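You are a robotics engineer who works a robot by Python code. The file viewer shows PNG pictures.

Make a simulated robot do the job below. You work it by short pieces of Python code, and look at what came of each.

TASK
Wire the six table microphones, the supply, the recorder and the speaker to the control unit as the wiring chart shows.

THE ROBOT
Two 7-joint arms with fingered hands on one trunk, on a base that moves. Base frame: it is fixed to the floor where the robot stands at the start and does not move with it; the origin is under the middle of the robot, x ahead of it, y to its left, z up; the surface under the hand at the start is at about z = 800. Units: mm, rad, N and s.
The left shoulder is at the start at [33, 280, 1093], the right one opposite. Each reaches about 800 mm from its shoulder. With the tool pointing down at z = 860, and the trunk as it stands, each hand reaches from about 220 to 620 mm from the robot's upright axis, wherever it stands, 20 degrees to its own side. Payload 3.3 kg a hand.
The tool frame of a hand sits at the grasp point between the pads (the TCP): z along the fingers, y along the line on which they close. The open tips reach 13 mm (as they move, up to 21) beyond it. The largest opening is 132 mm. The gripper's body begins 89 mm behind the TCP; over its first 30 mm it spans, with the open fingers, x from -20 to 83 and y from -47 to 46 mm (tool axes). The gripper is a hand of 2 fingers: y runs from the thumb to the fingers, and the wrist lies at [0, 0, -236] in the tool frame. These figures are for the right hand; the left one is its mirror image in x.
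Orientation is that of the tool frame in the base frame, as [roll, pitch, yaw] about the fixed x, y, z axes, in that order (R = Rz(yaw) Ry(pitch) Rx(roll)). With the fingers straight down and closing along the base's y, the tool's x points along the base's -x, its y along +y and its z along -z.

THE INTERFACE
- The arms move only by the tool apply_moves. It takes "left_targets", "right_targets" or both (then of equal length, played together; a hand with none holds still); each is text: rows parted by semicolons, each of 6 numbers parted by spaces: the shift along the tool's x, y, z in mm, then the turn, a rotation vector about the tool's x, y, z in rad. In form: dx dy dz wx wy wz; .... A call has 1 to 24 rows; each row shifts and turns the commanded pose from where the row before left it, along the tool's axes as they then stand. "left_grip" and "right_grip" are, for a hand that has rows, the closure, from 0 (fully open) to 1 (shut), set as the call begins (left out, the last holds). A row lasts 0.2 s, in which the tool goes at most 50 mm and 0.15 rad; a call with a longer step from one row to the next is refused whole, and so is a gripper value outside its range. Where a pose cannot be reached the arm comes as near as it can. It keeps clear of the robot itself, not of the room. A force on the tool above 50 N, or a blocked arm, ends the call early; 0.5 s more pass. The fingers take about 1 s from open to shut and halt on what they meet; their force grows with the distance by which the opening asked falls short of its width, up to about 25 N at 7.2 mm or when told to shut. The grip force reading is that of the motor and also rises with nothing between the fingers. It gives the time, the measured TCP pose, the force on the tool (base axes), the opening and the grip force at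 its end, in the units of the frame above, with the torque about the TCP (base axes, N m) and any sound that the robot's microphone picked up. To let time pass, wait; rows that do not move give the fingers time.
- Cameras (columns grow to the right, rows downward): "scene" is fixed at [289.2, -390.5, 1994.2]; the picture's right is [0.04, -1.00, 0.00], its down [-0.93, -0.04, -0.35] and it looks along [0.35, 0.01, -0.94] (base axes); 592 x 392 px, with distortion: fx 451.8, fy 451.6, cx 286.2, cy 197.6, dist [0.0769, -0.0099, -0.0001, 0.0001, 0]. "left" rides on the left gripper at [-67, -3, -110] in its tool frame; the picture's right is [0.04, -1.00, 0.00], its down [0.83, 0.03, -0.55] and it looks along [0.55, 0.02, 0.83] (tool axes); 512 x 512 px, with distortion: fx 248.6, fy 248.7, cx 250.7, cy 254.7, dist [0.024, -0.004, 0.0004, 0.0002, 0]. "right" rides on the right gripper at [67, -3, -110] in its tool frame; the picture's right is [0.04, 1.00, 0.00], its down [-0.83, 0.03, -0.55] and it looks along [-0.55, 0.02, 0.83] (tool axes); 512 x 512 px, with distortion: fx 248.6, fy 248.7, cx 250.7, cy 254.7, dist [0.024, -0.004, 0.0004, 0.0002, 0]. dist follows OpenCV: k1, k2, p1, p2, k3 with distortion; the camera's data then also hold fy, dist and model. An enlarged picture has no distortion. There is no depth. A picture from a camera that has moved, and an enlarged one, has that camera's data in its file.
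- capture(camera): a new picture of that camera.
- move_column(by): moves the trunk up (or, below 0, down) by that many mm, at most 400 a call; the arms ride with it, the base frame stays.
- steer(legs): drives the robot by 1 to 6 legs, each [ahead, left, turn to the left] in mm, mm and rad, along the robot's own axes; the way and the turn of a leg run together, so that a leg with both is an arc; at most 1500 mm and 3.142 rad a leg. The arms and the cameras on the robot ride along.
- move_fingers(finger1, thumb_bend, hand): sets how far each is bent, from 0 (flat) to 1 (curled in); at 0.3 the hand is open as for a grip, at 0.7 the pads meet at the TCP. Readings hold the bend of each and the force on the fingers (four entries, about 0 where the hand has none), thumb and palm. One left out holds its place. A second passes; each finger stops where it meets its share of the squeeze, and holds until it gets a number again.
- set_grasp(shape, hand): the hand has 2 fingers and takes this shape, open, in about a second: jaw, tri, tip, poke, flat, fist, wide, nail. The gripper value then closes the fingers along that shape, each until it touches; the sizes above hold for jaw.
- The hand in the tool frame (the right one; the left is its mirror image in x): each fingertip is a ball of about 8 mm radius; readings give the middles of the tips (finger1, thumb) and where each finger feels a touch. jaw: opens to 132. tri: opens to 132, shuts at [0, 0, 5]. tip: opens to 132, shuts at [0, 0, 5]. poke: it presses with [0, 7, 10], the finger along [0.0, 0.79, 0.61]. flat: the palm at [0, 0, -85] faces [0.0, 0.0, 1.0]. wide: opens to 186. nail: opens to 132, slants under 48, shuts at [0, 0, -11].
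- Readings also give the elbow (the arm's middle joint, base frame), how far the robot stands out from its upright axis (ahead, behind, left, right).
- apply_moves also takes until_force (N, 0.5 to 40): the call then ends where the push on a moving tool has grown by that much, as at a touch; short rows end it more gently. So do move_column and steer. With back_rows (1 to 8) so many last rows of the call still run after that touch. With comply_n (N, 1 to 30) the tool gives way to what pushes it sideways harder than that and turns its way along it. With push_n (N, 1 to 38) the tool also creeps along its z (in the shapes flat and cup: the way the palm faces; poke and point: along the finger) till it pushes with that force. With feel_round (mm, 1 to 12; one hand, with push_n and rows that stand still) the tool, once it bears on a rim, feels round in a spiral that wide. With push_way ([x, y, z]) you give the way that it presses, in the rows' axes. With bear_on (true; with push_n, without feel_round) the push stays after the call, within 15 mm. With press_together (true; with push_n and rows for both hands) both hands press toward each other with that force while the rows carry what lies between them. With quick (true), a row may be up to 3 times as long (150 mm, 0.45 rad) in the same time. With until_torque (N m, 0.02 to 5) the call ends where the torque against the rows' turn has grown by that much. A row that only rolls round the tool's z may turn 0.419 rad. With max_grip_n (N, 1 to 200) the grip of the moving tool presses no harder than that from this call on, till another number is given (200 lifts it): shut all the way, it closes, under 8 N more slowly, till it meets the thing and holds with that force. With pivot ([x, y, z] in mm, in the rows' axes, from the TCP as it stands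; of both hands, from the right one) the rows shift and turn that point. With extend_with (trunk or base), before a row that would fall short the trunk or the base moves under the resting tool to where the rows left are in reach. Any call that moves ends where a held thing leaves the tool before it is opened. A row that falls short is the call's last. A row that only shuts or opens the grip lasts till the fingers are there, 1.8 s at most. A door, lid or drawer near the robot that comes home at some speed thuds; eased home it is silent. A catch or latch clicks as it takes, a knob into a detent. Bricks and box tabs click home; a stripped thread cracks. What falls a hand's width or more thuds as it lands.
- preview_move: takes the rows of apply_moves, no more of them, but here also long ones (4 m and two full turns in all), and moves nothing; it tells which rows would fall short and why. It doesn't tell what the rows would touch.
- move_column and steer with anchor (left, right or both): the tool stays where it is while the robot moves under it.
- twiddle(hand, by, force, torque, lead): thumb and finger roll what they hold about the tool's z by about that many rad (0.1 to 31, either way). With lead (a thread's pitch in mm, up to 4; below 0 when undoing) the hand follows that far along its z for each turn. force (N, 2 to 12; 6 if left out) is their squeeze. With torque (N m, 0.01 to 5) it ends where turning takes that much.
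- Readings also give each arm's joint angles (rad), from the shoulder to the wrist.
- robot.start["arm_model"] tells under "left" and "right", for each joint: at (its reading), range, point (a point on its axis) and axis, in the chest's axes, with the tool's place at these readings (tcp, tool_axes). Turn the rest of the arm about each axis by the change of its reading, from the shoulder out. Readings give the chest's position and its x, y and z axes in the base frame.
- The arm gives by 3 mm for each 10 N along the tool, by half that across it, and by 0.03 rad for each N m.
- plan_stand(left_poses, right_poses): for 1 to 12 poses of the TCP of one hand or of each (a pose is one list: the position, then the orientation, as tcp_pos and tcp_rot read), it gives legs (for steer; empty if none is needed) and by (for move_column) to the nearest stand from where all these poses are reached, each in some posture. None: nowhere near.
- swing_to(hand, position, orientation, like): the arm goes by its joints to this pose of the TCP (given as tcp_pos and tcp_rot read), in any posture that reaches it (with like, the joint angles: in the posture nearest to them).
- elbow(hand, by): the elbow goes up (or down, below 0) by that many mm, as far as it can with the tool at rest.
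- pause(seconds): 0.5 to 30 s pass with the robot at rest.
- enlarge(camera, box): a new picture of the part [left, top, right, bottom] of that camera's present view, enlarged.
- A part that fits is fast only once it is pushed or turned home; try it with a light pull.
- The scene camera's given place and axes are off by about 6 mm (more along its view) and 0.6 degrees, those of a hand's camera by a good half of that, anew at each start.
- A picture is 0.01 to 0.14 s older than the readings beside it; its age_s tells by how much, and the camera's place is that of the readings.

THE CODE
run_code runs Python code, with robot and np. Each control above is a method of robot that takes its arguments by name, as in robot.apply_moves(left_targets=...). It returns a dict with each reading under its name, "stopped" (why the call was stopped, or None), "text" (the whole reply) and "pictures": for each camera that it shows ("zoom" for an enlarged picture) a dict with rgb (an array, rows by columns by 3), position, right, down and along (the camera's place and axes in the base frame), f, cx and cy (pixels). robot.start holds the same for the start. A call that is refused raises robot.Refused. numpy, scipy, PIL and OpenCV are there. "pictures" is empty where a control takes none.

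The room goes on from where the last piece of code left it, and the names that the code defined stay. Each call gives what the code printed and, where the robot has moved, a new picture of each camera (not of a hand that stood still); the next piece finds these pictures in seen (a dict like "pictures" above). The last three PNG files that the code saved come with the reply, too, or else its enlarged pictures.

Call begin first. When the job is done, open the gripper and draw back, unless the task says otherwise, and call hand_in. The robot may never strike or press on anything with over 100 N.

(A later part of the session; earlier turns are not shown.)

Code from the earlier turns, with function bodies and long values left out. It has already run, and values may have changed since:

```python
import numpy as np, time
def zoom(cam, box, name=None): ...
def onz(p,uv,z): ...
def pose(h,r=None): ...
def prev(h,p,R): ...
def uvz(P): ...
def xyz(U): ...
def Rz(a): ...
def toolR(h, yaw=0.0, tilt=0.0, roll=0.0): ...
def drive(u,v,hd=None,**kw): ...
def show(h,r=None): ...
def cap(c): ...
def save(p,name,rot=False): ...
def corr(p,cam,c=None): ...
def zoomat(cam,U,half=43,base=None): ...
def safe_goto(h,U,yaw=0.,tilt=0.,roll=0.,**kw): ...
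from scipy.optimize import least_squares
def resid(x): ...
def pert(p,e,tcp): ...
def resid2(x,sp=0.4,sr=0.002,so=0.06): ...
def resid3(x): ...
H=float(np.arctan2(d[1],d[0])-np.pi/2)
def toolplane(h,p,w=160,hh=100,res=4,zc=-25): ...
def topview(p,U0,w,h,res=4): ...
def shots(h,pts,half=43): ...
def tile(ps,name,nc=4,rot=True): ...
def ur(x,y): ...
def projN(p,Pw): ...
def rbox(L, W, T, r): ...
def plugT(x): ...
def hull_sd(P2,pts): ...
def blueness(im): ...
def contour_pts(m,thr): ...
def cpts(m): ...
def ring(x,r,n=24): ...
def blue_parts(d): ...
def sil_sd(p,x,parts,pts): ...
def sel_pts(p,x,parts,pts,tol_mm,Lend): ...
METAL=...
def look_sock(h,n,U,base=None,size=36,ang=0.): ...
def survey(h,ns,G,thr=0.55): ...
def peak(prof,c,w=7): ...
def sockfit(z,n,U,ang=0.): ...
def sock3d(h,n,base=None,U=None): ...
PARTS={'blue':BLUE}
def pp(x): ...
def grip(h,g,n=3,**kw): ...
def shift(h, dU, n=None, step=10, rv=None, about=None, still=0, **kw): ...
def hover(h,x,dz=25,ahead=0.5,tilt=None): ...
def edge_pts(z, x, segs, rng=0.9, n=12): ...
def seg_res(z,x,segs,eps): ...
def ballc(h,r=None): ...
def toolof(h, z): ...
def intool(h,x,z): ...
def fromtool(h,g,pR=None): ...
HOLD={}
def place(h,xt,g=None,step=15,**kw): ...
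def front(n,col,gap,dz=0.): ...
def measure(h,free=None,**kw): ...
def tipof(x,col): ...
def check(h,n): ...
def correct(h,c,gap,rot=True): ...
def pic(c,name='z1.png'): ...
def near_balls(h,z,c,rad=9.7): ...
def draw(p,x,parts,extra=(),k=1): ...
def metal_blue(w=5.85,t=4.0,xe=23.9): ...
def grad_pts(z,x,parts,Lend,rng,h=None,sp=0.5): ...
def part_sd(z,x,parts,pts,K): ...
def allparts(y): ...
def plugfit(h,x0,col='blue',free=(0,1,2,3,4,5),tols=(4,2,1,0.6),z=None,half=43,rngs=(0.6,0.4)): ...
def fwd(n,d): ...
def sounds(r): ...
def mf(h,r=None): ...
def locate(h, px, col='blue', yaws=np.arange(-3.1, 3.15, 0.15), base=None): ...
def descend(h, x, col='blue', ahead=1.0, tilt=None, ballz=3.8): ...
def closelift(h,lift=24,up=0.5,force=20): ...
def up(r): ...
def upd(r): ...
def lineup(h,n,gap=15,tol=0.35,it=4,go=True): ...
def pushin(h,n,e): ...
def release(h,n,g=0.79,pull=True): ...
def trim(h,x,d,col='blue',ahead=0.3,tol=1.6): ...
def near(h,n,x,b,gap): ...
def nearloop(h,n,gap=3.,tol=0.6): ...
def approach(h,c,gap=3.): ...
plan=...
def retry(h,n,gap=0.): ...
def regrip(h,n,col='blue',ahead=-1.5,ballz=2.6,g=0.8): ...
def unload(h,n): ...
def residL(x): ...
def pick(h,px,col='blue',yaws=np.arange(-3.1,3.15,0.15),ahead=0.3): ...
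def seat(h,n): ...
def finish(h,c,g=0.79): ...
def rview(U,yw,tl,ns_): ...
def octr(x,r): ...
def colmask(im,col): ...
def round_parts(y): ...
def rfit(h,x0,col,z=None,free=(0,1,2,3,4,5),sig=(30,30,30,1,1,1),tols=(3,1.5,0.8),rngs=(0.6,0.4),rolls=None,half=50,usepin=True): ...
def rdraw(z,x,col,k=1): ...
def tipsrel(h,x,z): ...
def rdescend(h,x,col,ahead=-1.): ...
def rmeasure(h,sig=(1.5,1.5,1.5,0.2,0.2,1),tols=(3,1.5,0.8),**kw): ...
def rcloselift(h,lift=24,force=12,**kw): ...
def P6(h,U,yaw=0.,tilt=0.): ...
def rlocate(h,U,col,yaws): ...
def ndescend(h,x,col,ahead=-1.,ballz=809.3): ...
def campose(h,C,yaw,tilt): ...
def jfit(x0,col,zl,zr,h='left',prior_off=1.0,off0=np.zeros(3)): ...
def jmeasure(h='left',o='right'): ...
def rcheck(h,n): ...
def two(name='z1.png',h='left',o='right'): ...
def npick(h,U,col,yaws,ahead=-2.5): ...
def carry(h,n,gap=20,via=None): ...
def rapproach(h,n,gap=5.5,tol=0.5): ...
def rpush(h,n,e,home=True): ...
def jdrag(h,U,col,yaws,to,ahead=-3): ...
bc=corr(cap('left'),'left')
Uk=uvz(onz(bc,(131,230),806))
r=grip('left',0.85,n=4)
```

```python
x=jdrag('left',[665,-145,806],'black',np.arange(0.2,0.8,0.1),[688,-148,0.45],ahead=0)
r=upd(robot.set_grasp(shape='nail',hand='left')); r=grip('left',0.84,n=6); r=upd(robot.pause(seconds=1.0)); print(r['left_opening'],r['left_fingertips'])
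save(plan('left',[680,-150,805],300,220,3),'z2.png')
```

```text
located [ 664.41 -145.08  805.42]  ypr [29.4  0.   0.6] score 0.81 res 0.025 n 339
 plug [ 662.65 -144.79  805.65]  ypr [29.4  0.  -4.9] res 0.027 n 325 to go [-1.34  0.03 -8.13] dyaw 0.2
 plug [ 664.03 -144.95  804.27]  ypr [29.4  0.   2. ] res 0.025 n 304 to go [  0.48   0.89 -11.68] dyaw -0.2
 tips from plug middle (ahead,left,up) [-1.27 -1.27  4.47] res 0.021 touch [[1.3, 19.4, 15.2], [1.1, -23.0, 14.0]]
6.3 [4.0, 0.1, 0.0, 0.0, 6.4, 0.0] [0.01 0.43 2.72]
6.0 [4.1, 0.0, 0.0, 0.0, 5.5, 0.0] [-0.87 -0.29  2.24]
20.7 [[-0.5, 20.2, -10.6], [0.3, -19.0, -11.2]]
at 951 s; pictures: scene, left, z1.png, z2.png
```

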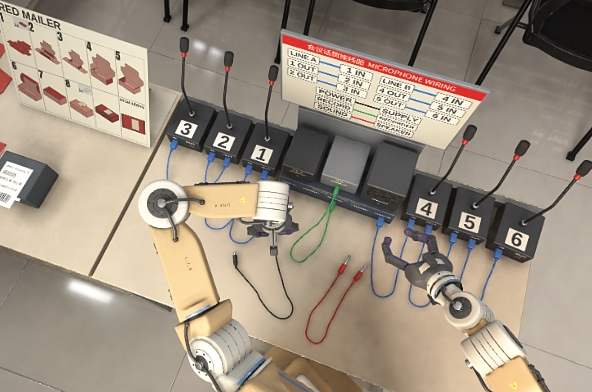

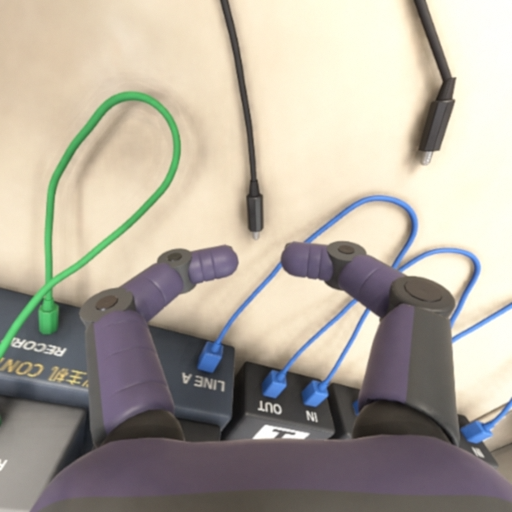

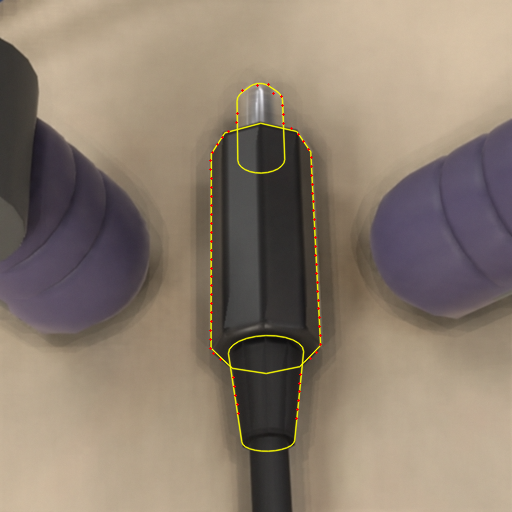

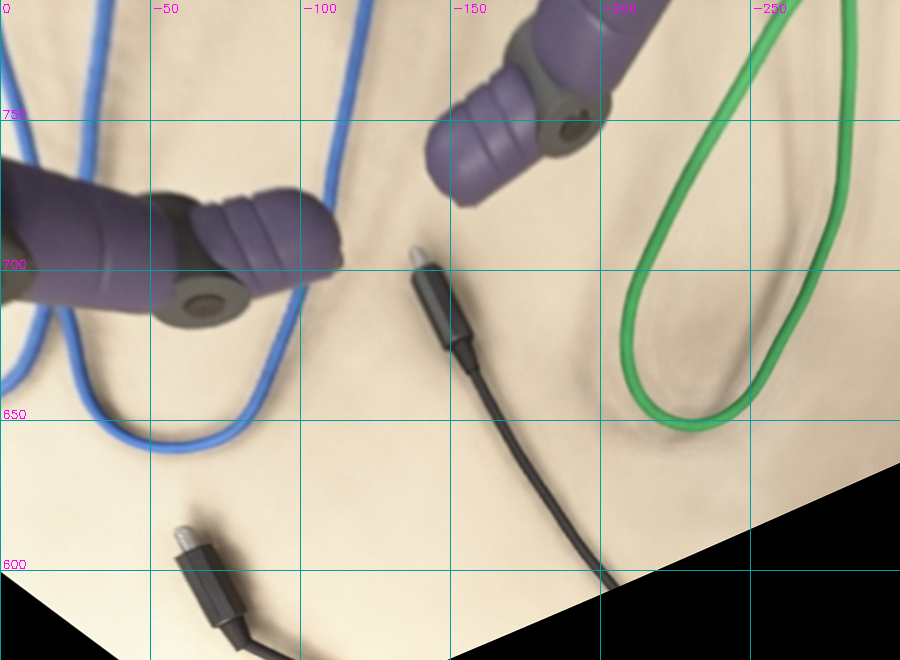

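```python
r=upd(robot.pause(seconds=1.0)); save(zoom('scene',[200,220,330,340]),'z3.png')
print(prev('left',xyz([686,-148,797]),toolR('left',0.45))[:200])
x=npick('left',[687,-147,806],'black',np.arange(0.2,0.8,0.1))
```

```text
every row is in reach
left fingertips at the last pose, as now bent (base frame): [[610.0, -371.0, 808.0], [605.0, -333.0, 807.0]]
located [ 686.95 -147.44  805.42]  ypr [25.8  0.  -2.6] score 0.82 res 0.023 n 328
 plug [ 687.26 -148.41  805.51]  ypr [25.8  0.   5.5] res 0.021 n 319 to go [-2.64 -1.13 -9.75] dyaw -0.3
 plug [ 686.95 -147.46  805.84]  ypr [25.7  0.   2.1] res 0.025 n 295 to go [  1.21   2.   -13.41] dyaw 0.2
STOPPED: stopped in row 8 (left hand): the force on the tool changed by as much as was asked; the c
 tips from plug middle (ahead,left,up) [-0.62 -0.67  2.36] res 0.031 touch None [0.1, 0.0, 0.0, 0.0, 0.0, 0.0]
STOPPED: stopped in row 8 (left hand): the force on the tool changed by as much as was asked; the c
 tips from plug middle (ahead,left,up) [-2.52  0.42  1.97] res 0.044 touch None [0.3, 0.0, 0.0, 0.0, 0.1, 0.0]
9.0 [5.4, 0.0, 0.0, 0.0, 4.8, 0.0] [[-0.2, 6.1, -9.8], [-0.5, -9.3, -10.3]]
5.7 [12.0, 0.0, 0.0, 0.1, 12.4, 0.1] [[0.6, 4.3, -10.4], [0.0, -6.8, -9.8]]
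held [ 687.2  -147.42  829.63]  ypr [ 27.   -0.  -19.9] 0.015233008491202769 56 [-4.98  2.78  2.71]
at 968 s; pictures: scene, left, z3.png, z1.png, z2.png
```

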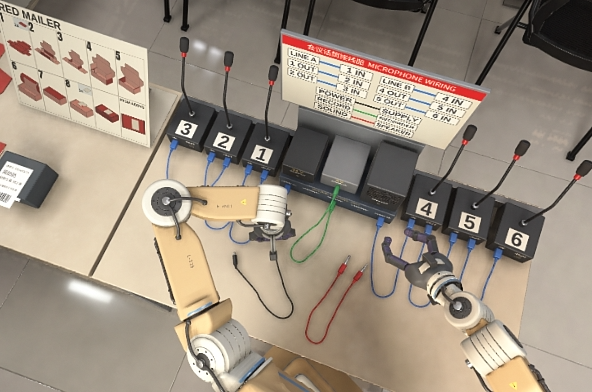

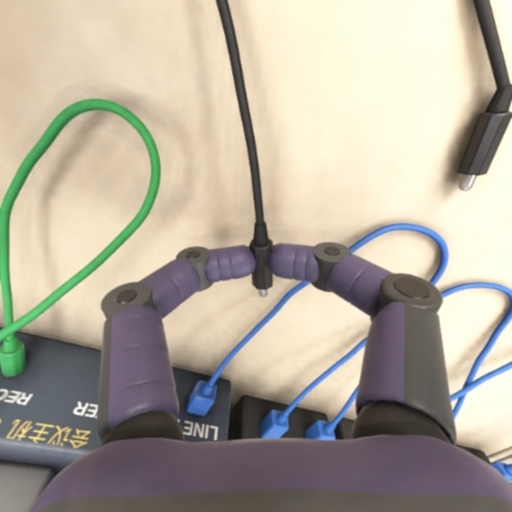

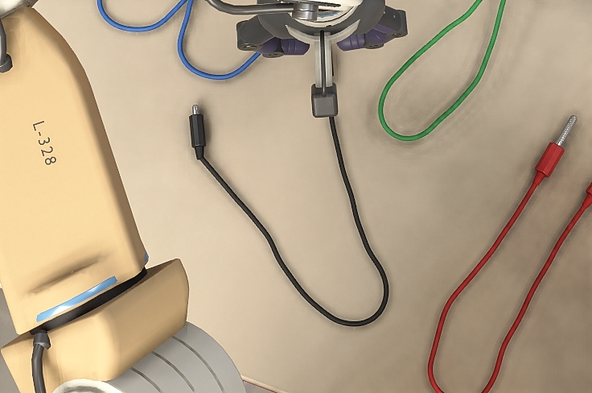

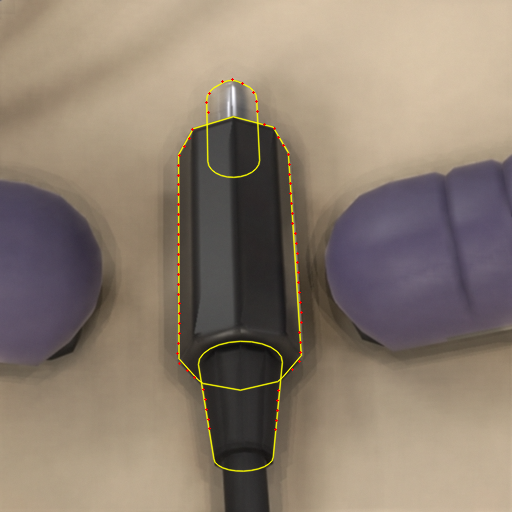

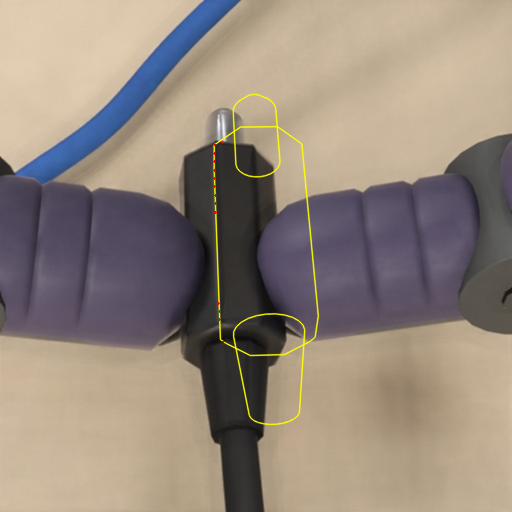

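```python
def refit(h,rel=(-2.8,-0.9,2.0),free=(0,1,3,5)):
    col=HOLD[h]['col']; b=cap(h); x0=fromtool(h,HOLD[h]['g'],toolof(h,corr(b,h)))
    z=corr(zoomat(h,x0[:3],72 if col=='red' else 58,base=b),h); B,d=tipsrel(h,x0,z)
    p,R=toolof(h,z); ty=Rz(-H)@R[:,1]*(1 if h=='right' else -1); x0[3]=np.arctan2(-ty[0],ty[1]); x0[4]=0
    x0[:3]=B-Rz(x0[3])@np.array(rel)
    x,e,nn,z=rfit(h,x0,col,z=z,free=free,tols=(2,1.2,0.7)); HOLD[h]['g']=intool(h,x,z); print('held',pp(x),round(e,3),nn,tipsrel(h,x,z)[1])
    save(rdraw(z,x,col),'z1.png'); return x
x=refit('left')
save(zoom('left',[412,40,512,200]),'z2.png',True)
```

```text
held [ 682.75 -145.15  830.34]  ypr [27.   0.  -8.5] 0.051 163 [-2.05 -1.25  2.  ]
at 968 s; pictures: z1.png, z2.png
```

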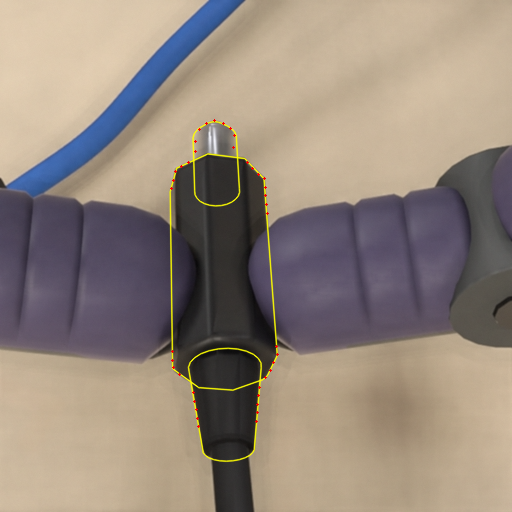

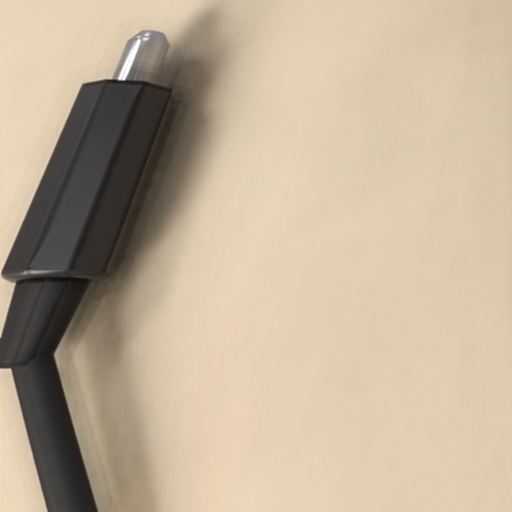

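```python
def jfit(x0,col,zl,zr,h='left',prior_off=1.0,off0=np.zeros(3),colstage=True):
    x=np.array(x0,float); off=np.array(off0,float); parts=PARTS[col]; ap=parts+[METAL[col]]
    sc_=np.r_[1,1,1,.03,.03,.1,1,1,1]; sh=lambda xx,o:np.r_[xx[:3]+o,xx[3:]]
    if colstage:
        cl=cpts(colmask(zl['rgb'],col)); cl=cl[~near_balls(h,zl,cl,9.7)]; cr=cpts(colmask(zr['rgb'],col))
        for tol in (2.5,1.5,0.8):
            pl,sl_=sel_pts(zl,x,parts,cl,min(tol,1.0) if col=='black' else tol,23); pr,sr=sel_pts(zr,sh(x,off),parts,cr,tol,23)
            def f(y):
                xx=np.r_[y[:5],x[5]]
                return np.r_[sil_sd(zl,xx,parts,pl[::3])/sl_,sil_sd(zr,sh(xx,y[5:]),parts,pr[::3])/sr,np.repeat((y[5:]-off0)/prior_off*0.05,25),np.repeat((y[:5]-x0[:5])/sc_[:5]*0.01,25)]
            s=least_squares(f,np.r_[x[:5],off],loss='cauchy',f_scale=tol/5,x_scale=np.r_[sc_[:5],1,1,1]); x[:5]=s.x[:5]; off=s.x[5:]
    best=None
    for ro in np.radians([-15,0,15]):
        x1=x.copy(); x1[5]=ro; o1=off.copy()
        for rng in (0.8,0.6,0.4):
            pl,Kl,sl_=grad_pts(zl,x1,ap,23,rng,h,0.25); pr,Kr,sr=grad_pts(zr,sh(x1,o1),ap,23,rng,None,0.25)
            def f(y): return np.r_[part_sd(zl,y[:6],ap,pl,Kl)/sl_,part_sd(zr,sh(y[:6],y[6:]),ap,pr,Kr)/sr,np.repeat((y[6:]-off0)/prior_off*0.02,25)]
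            s=least_squares(f,np.r_[x1,o1],loss='cauchy',f_scale=0.06,x_scale=sc_); x1=s.x[:6]; o1=s.x[6:]
        q=(np.abs(s.fun[:len(pl)+len(pr)])<0.08).sum()
        if best is None or q>best[0]: best=(q,x1,o1,pl,pr)
    q,x,off,zl['pts'],zr['pts']=best
    print('joint',pp(x),'off',off,'inliers',q,'of',len(zl['pts'])+len(zr['pts']))
    return x,off
def gopl(h,T,step=8):
    x=fromtool(h,HOLD[h]['g']); p,R=pose(h)
    t=prev(h,p+xyz(np.array(T[:3])-x[:3]),Rz(T[3]-x[3])@R)
    if not t.startswith('every'): print('NOT REACHABLE',t[:300]); return None
    r=shift(h,np.array(T[:3])-x[:3],rv=[0,0,T[3]-x[3]],about=x[:3],step=step,still=2); print(uvz(r[h+'_tcp_pos']),mf(h),r[h+'_finger forces']); return r
r=gopl('left',[700,-155,845,0.1]); r=upd(robot.pause(seconds=0.5))
x,zl,b=jmeasure()
```

```text
[ 698.13 -158.04  836.  ] [ 0.08  0.25 -0.24] [12.0, 0.0, 0.0, 0.0, 12.4, 0.0]
joint [ 703.12 -156.49  843.38]  ypr [5.2 6.1 0.9] off [-1.46  0.81  2.86] inliers 148 of 298
tips rel [-3.42 -1.23  4.35]
at 971 s; pictures: scene, left, z1.png
```

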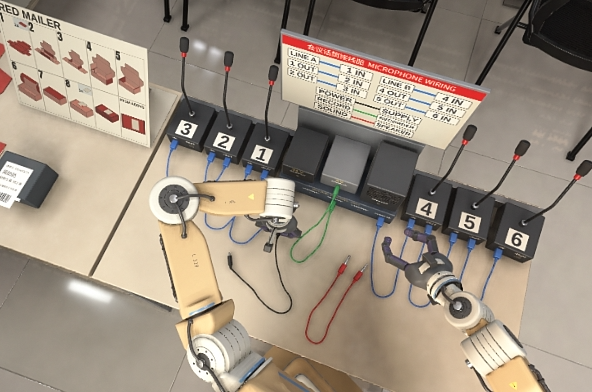

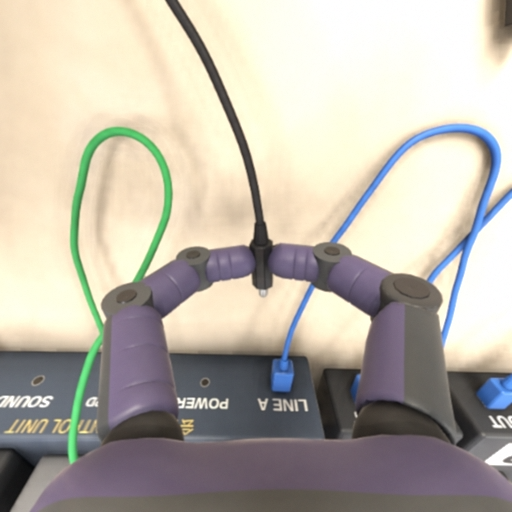

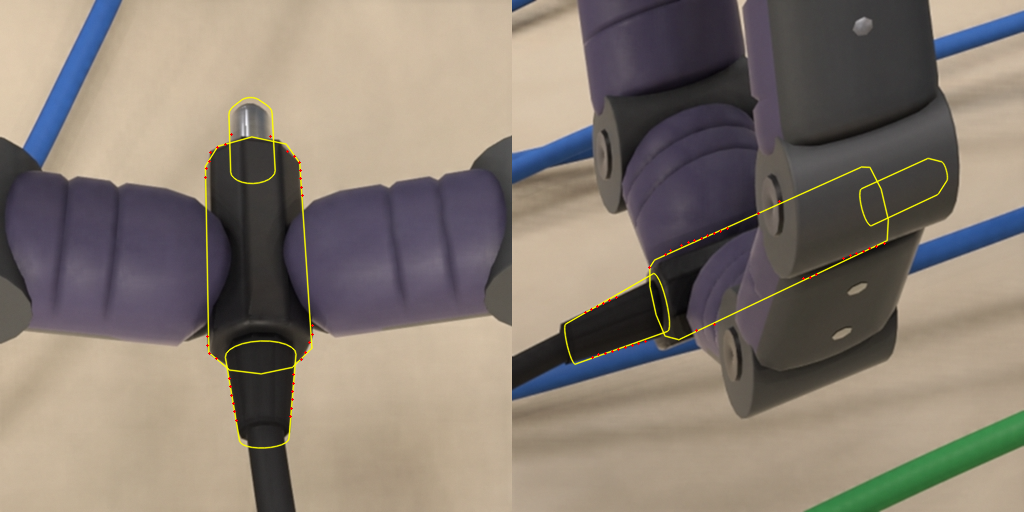

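```python
x=refit('left')
r=gopl('left',[703,-152,850,0.6]); r=upd(robot.pause(seconds=0.5))
x=refit('left')
x,zl,b=jmeasure()
```

```text
held [ 701.76 -156.58  845.73]  ypr [ 5.4  0.  -8.1] 0.04 156 [-2.06 -1.26  2.  ]
[ 703.32 -154.27  842.7 ] [-0.46 -0.08 -0.42] [12.0, 0.1, 0.0, 0.0, 12.4, 0.1]
held [ 703.54 -154.54  850.19]  ypr [34.2  0.  -8.7] 0.03 162 [-2.08 -1.25  2.  ]
joint [ 703.68 -154.44  849.88]  ypr [34.2  0.7 -8.6] off [ 1.27  1.48 -0.3 ] inliers 278 of 410
tips rel [-2.25 -1.25  2.3 ]
at 973 s; pictures: scene, left, z1.png
```

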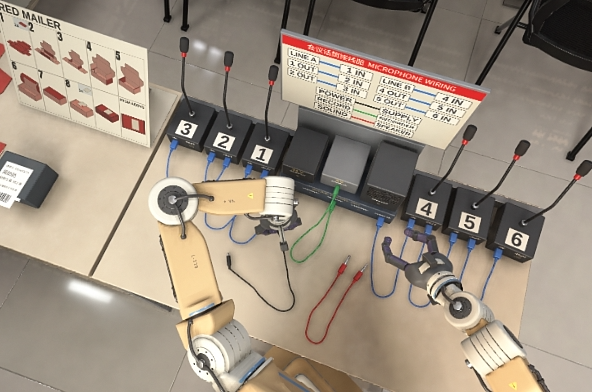

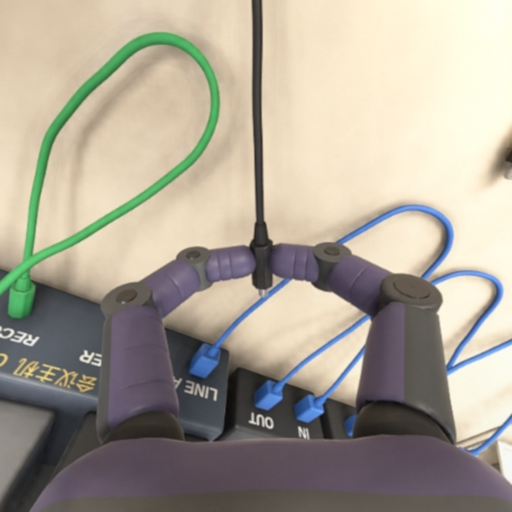

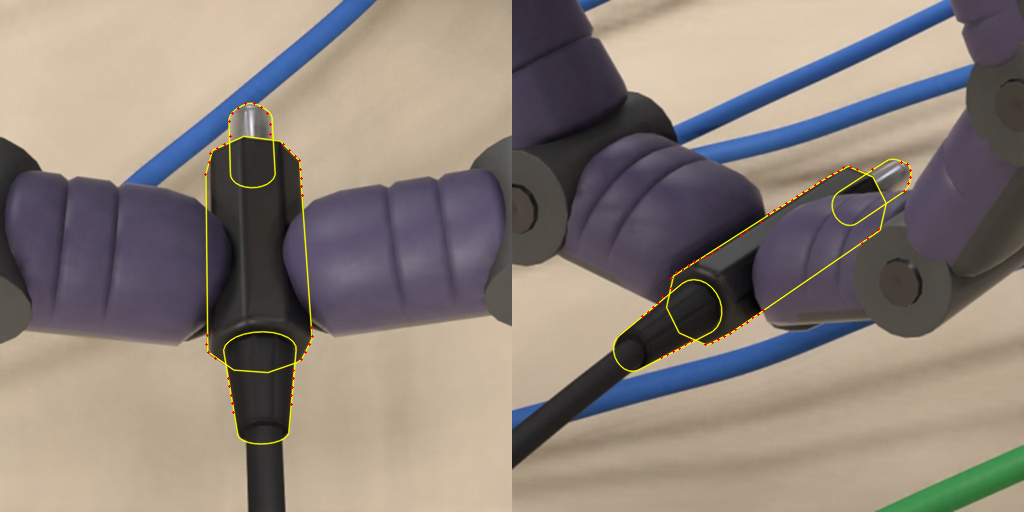

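```python
for T in ([705,-155,850,0.0],[760,-160,848,0],[797,-172,838,0],[797,-190,833,0],list(front('power','black',19)[:4])):
    r=gopl('left',T)
    if r is None or r.get('stopped'): break
e,x,sc=rcheck('left','power'); two('z2.png')
```

```text
[ 703.13 -157.27  839.9 ] [-0.02  0.26 -0.34] [11.9, 0.0, 0.0, 0.0, 12.3, 0.0]
[ 757.18 -164.2   839.3 ] [0.72 0.42 0.25] [11.8, 0.0, 0.1, 0.0, 12.3, 0.0]
[ 794.18 -173.69  831.2 ] [ 0.01 -0.05 -0.38] [11.9, 0.0, 0.0, 0.0, 12.2, 0.0]
[ 797.65 -191.9   823.6 ] [0.27 0.04 0.16] [12.0, 0.0, 0.0, 0.0, 12.3, 0.0]
[ 795.26 -200.45  819.5 ] [-0.31  0.05  0.01] [11.9, 0.1, 0.0, 0.0, 12.2, 0.0]
plug [ 797.05 -198.53  828.21]  ypr [-0.1  0.6 -8.4] res 0.047 | socket [ 839.26 -196.87  829.41] 0.84 socket-tip [20.01  1.72  0.98]
at 981 s; pictures: scene, left, z1.png, z2.png
```

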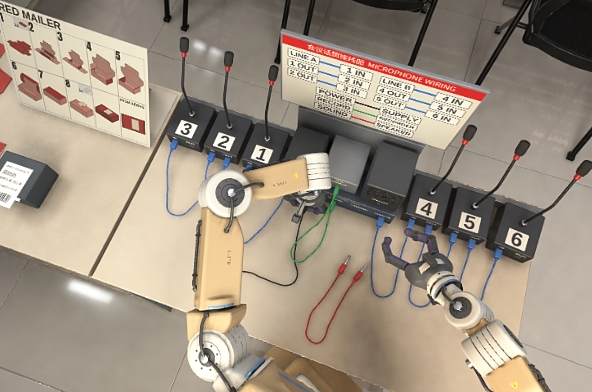

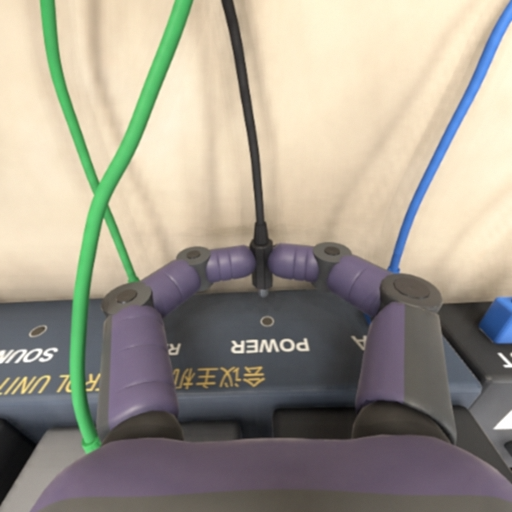

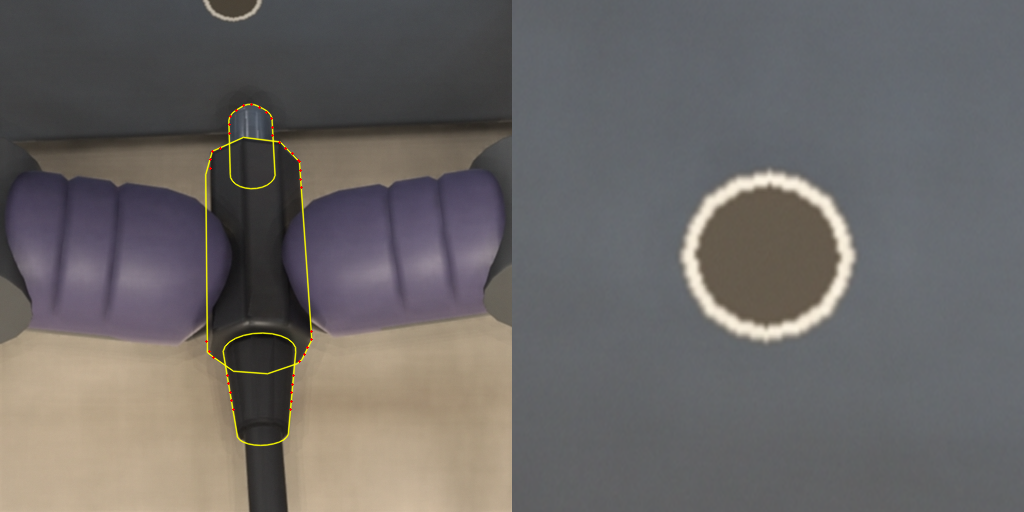

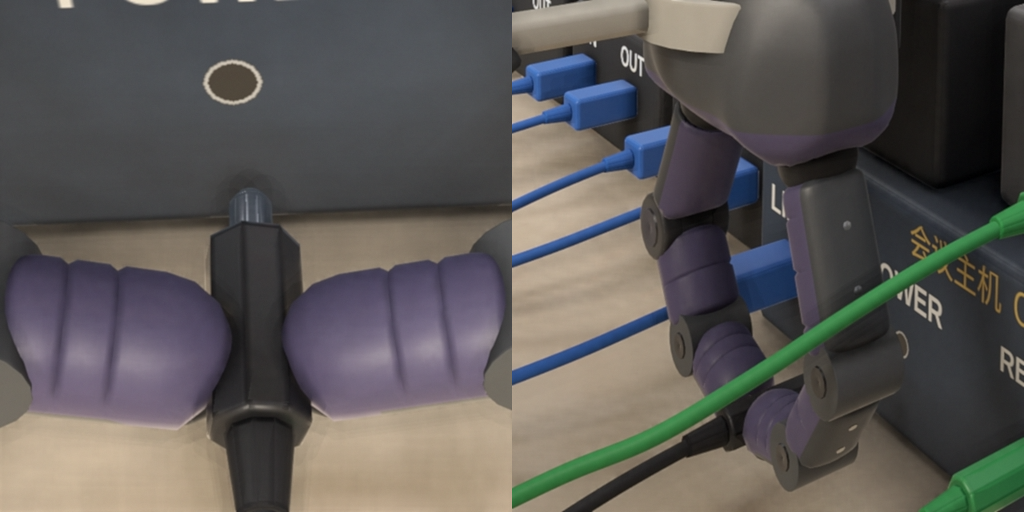

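```python
p,R=pose('left'); t=prev('left',p+xyz([35,0,0]),R); print(t[:100])
e=rapproach('left','power',gap=6.5)
ok=e is not None and np.abs(e[1:]).max()<0.7 and rpush('left','power',e)
```

```text
every row is in reach
left fingertips at the last pose, as now bent (base frame): [[725.0, -454.0, 8
plug [ 797.04 -198.53  828.21]  ypr [-0.1  0.6 -8.4] res 0.048 | socket [ 839.25 -196.87  829.41] 0.84 socket-tip [20.01  1.72  0.99]
plug [ 810.34 -197.44  828.17]  ypr [ 0.   0.5 -8.4] res 0.052 | socket [ 839.21 -197.4   828.08] 0.83 socket-tip [ 6.67  0.04 -0.31]
STOPPED: stopped in row 11 (left hand): the force on the tool changed by as much as was asked; the 
depth 2.4 [1.87 0.39 0.3 ] [12.9, 0.0, 0.0, 0.1, 13.2, 0.0]
at 985 s; pictures: scene, left, z1.png, z2.png
```

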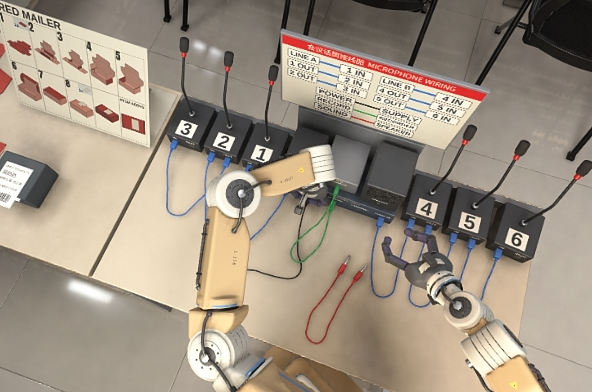

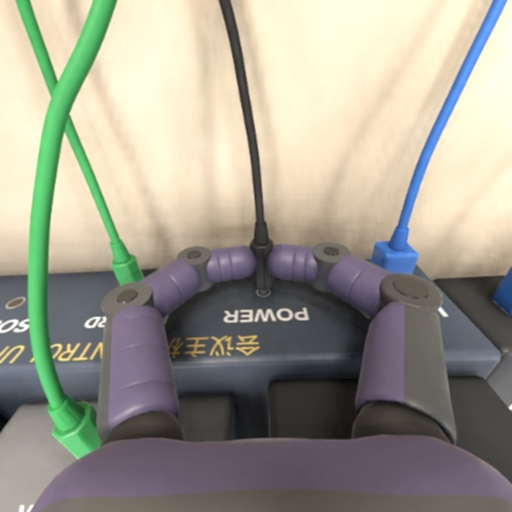

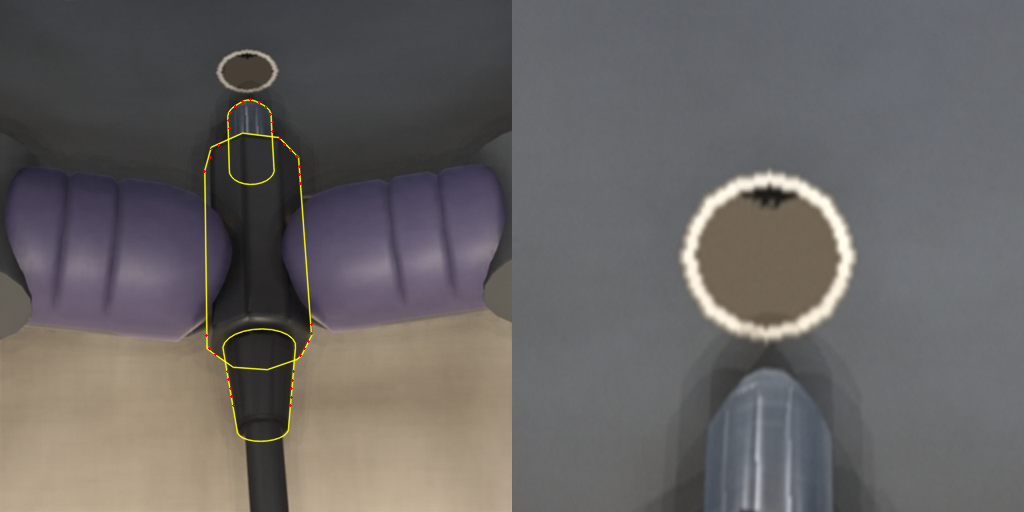

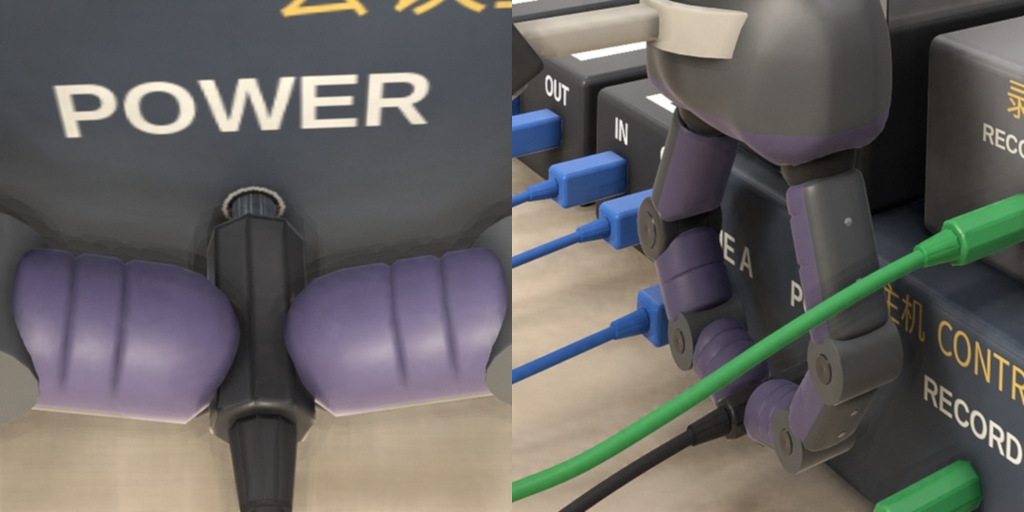

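```python
r=shift('left',[11,0,0],step=0.7,until_force=13); r=upd(robot.pause(seconds=0.5)); show('left'); print(mf('left'),r['left_finger forces']); two()
```

```text
HEARD: snap
left uvz [ 824.83 -197.    820.2 ] yaw,roll,tilt deg [-1.01 -0.26  0.  ] F [-9.39  0.44  2.5 ] open 5.4 gf 15.3 q [2.058, 0.731, -2.306, 1.309, -1.218, 0.412, 0.953]
[-9.96  0.13  2.88] [13.8, 0.0, 0.0, 0.0, 14.1, 0.1]
at 989 s; pictures: scene, left, z1.png
```

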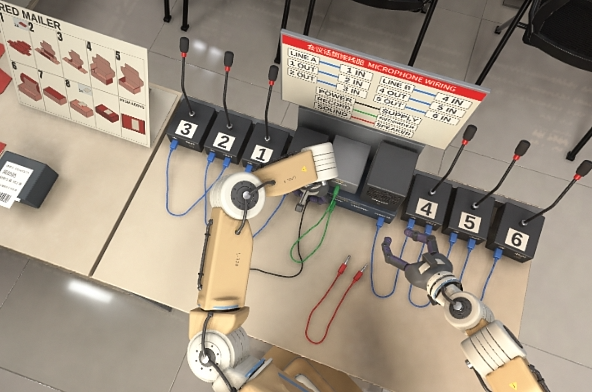

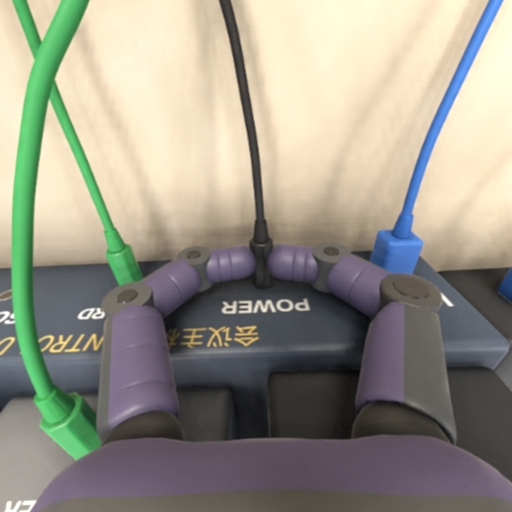

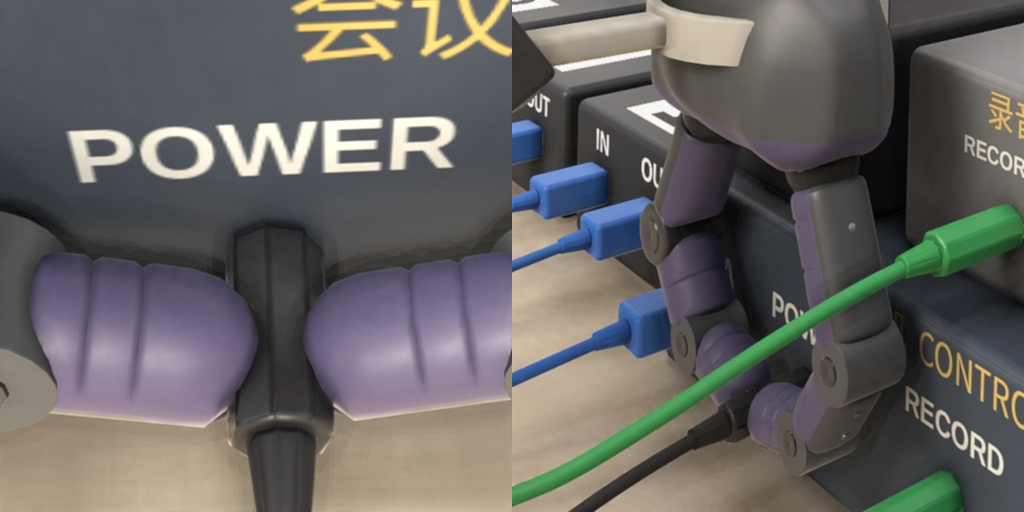

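```python
def pulltest(h,n):
    u0=uvz(pose(h)[0])[0]
    for i in range(12):
        r=shift(h,fwd(n,-1.2 if mf(h)[0]<-5 else -0.6),n=1,still=3)
        if mf(h)[0]>1.2: break
    print('pull',mf(h),'moved %.1f'%(uvz(pose(h)[0])[0]-u0))
    r=shift(h,fwd(n,3),n=3,still=3); print('repush',mf(h))
pulltest('left','power')
r=grip('left',0.875,n=5); print(r['left_opening'],r['left_finger forces'],mf('left'))
r=shift('left',[-14,0,8],step=2,until_force=3); r=shift('left',[-8,0,8],step=3,until_force=3); r=shift('left',[-5,35,8],step=5,until_force=3); print(mf('left'))
r=shift('left',[-20,5,60],step=10); r=grip('left',0.83)
r=safe_goto('left',[680,-110,920],0.3,0.0); r=upd(robot.pause(seconds=0.5))
save(plan('left',[660,-60,805],360,260,2.5),'z1.png'); save(zoom('scene',[170,170,330,320]),'z2.png')
```

```text
pull [2.77 0.75 1.51] moved -0.8
repush [-4.74  0.96  2.59]
16.3 [0.0, 0.1, 0.0, 0.0, 0.1, 0.0] [-0.07  0.32  0.63]
[-0.82  0.26  0.  ]
NOT REACHABLE [680, -110, 920] 0.3 0.0 0.0 left hand would fall short: row 2 (row 2: joint 3, 5 at its end (1 is at the shoulder); short by 24.0 mm and 0.07 rad; another posture of the arm reaches the last pose; with extend_with the robot looks for a place from which the rows are in reach)
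left fingertips at the last pose, as now bent (base frame): [[612.0, -334.0, 932.0], [612.0, -295.0, 933.0]]
at 1007 s; pictures: scene, left, z1.png, z2.png
```

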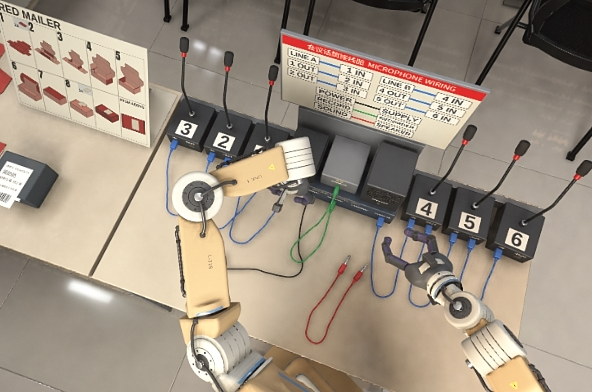

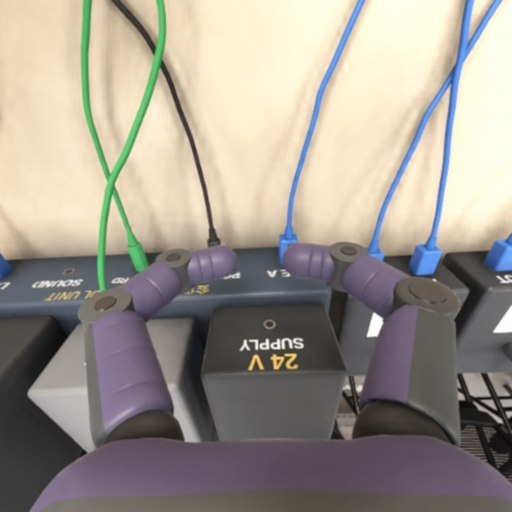

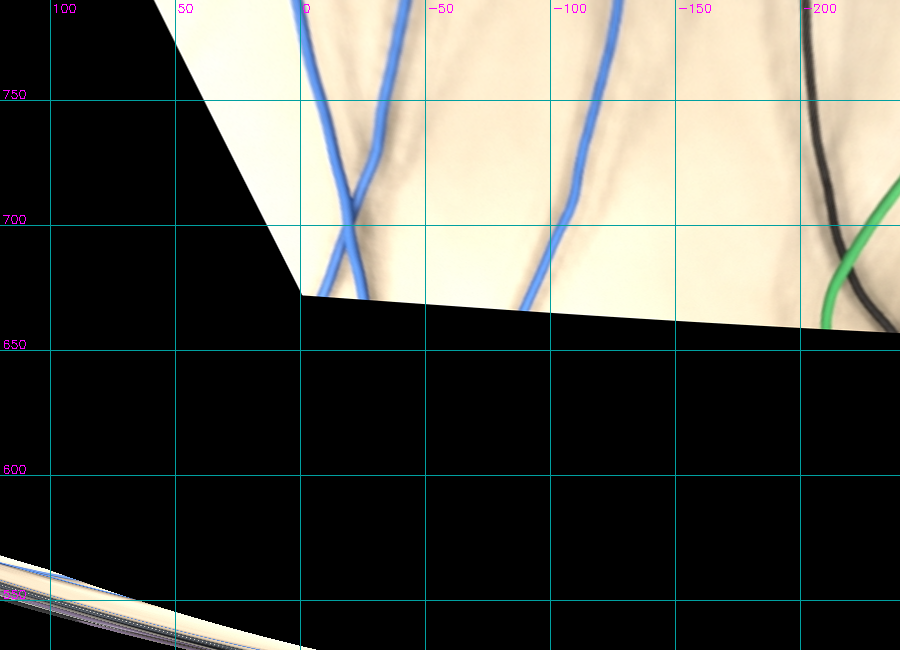

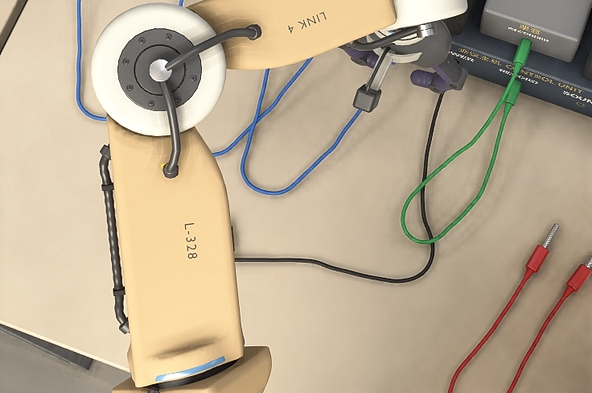

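```python
r=safe_goto('left',[740,-240,940],-0.2,0.1)
r=safe_goto('right',[600,-620,1020],0.1,0.5)
r=drive(160,-330,H-0.15); show('left'); show('right')
r=safe_goto('left',[560,-60,920],0.4,0.0); r=upd(robot.pause(seconds=0.5))
save(plan('left',[600,-60,805],360,260,2.5),'z1.png')
```

```text
robot at [ 158.33 -322.77] -0.471
left uvz [605.94 -31.34 943.4 ] yaw,roll,tilt deg [ 4.47 -0.15  5.62] F [-0.28  0.86 -0.3 ] open 20.9 gf 0.0 q [2.501, 0.78, -2.248, 1.876, -1.347, 0.457, 1.196]
right uvz [ 574.81 -434.19 1021.9 ] yaw,roll,tilt deg [21.69  0.18 28.76] F [0.73 0.02 0.3 ] open 32.1 gf 0.1 q [2.402, 0.222, -1.758, 1.836, -1.119, 0.258, 1.204]
at 1014 s; pictures: scene, right, left, z1.png
```

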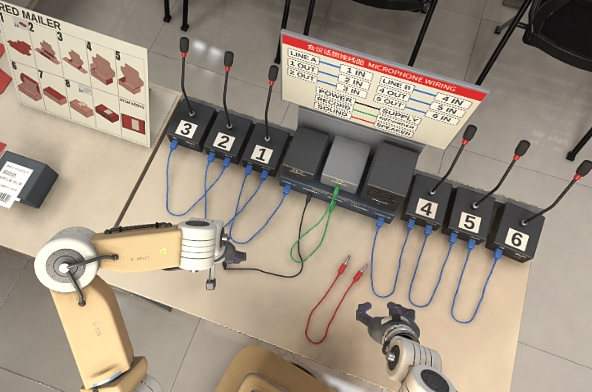

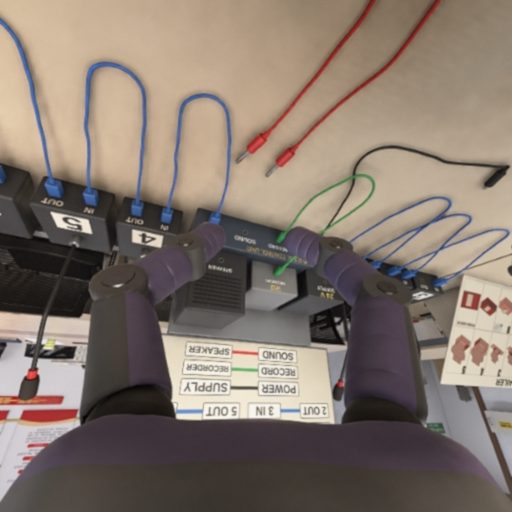

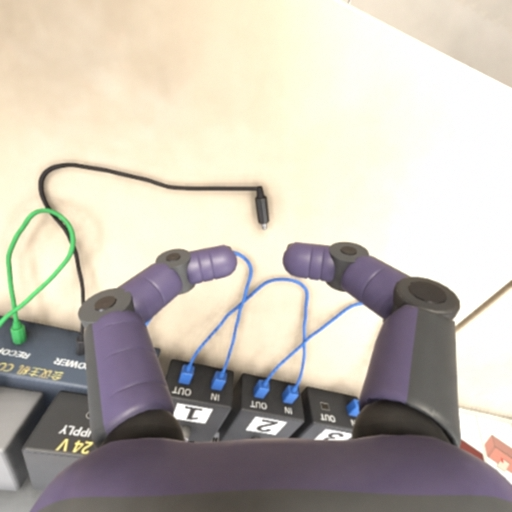

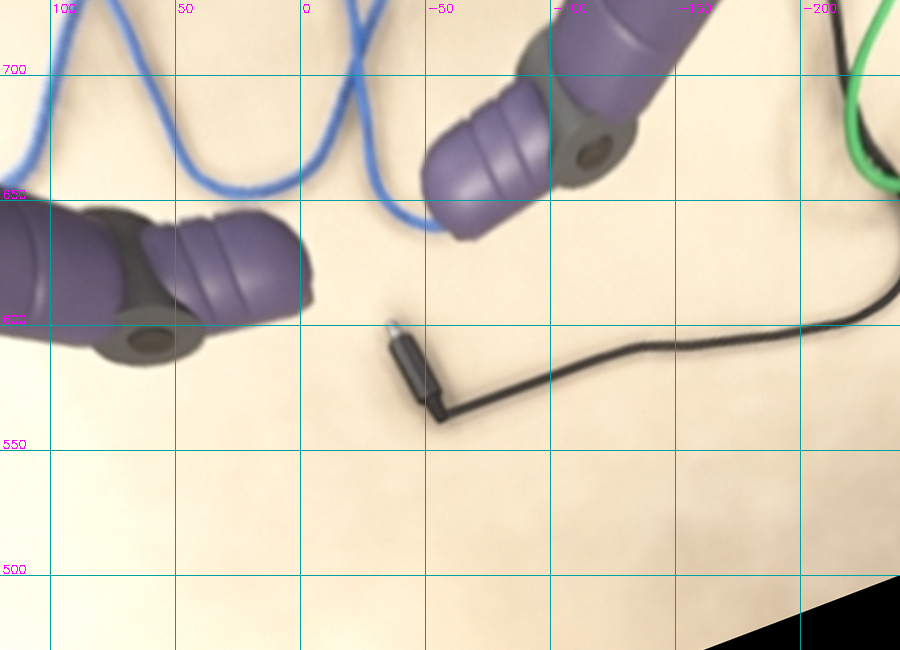

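```python
print(prev('left',xyz([582,-46,797]),toolR('left',0.48))[:200])
r=safe_goto('left',[570,-52,865],0.48,0.0); r=upd(robot.pause(seconds=0.5))
save(zoomat('left',[575,-50,806],60),'z3.png',True)
x=npick('left',[583,-45,806],'black',np.arange(0.2,0.9,0.1))
if x is not None: x=refit('left')
```

```text
every row is in reach
left fingertips at the last pose, as now bent (base frame): [[542.0, -240.0, 807.0], [536.0, -201.0, 808.0]]
located [580.91 -44.75 805.42]  ypr [28.3  0.   2.6] score 0.87 res 0.034 n 325
 plug [581.15 -46.22 805.84]  ypr [28.4  0.   5.6] res 0.019 n 308 to go [  1.47  -1.41 -12.38] dyaw -0.1
 plug [581.07 -46.3  805.17]  ypr [28.4  0.   5.9] res 0.020 n 304 to go [  0.55   0.31 -11.57] dyaw 0.4
STOPPED: stopped in row 5 (left hand): the force on the tool changed by as much as was asked; the c
 tips from plug middle (ahead,left,up) [-1.62  0.23  3.69] res 0.029 touch None [0.1, 0.0, 0.0, 0.0, 0.0, 0.0]
9.6 [4.4, 0.0, 0.0, 0.0, 4.9, 0.0] [[-0.2, 5.7, -9.7], [0.8, -7.7, -9.1]]
6.0 [11.5, 0.0, 0.1, 0.0, 11.8, 0.1] [[0.6, 5.3, -9.1], [0.2, -6.5, -10.1]]
held [580.51 -45.36 830.62]  ypr [28.7  0.  -7.2] 0.05157831455309958 168 [-0.78 -0.92  2.89]
held [579.92 -45.68 831.5 ]  ypr [28.8  0.  -7.7] 0.053 166 [-0.11 -0.92  2.  ]
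at 1031 s; pictures: scene, left, z3.png, z2.png, z1.png
```

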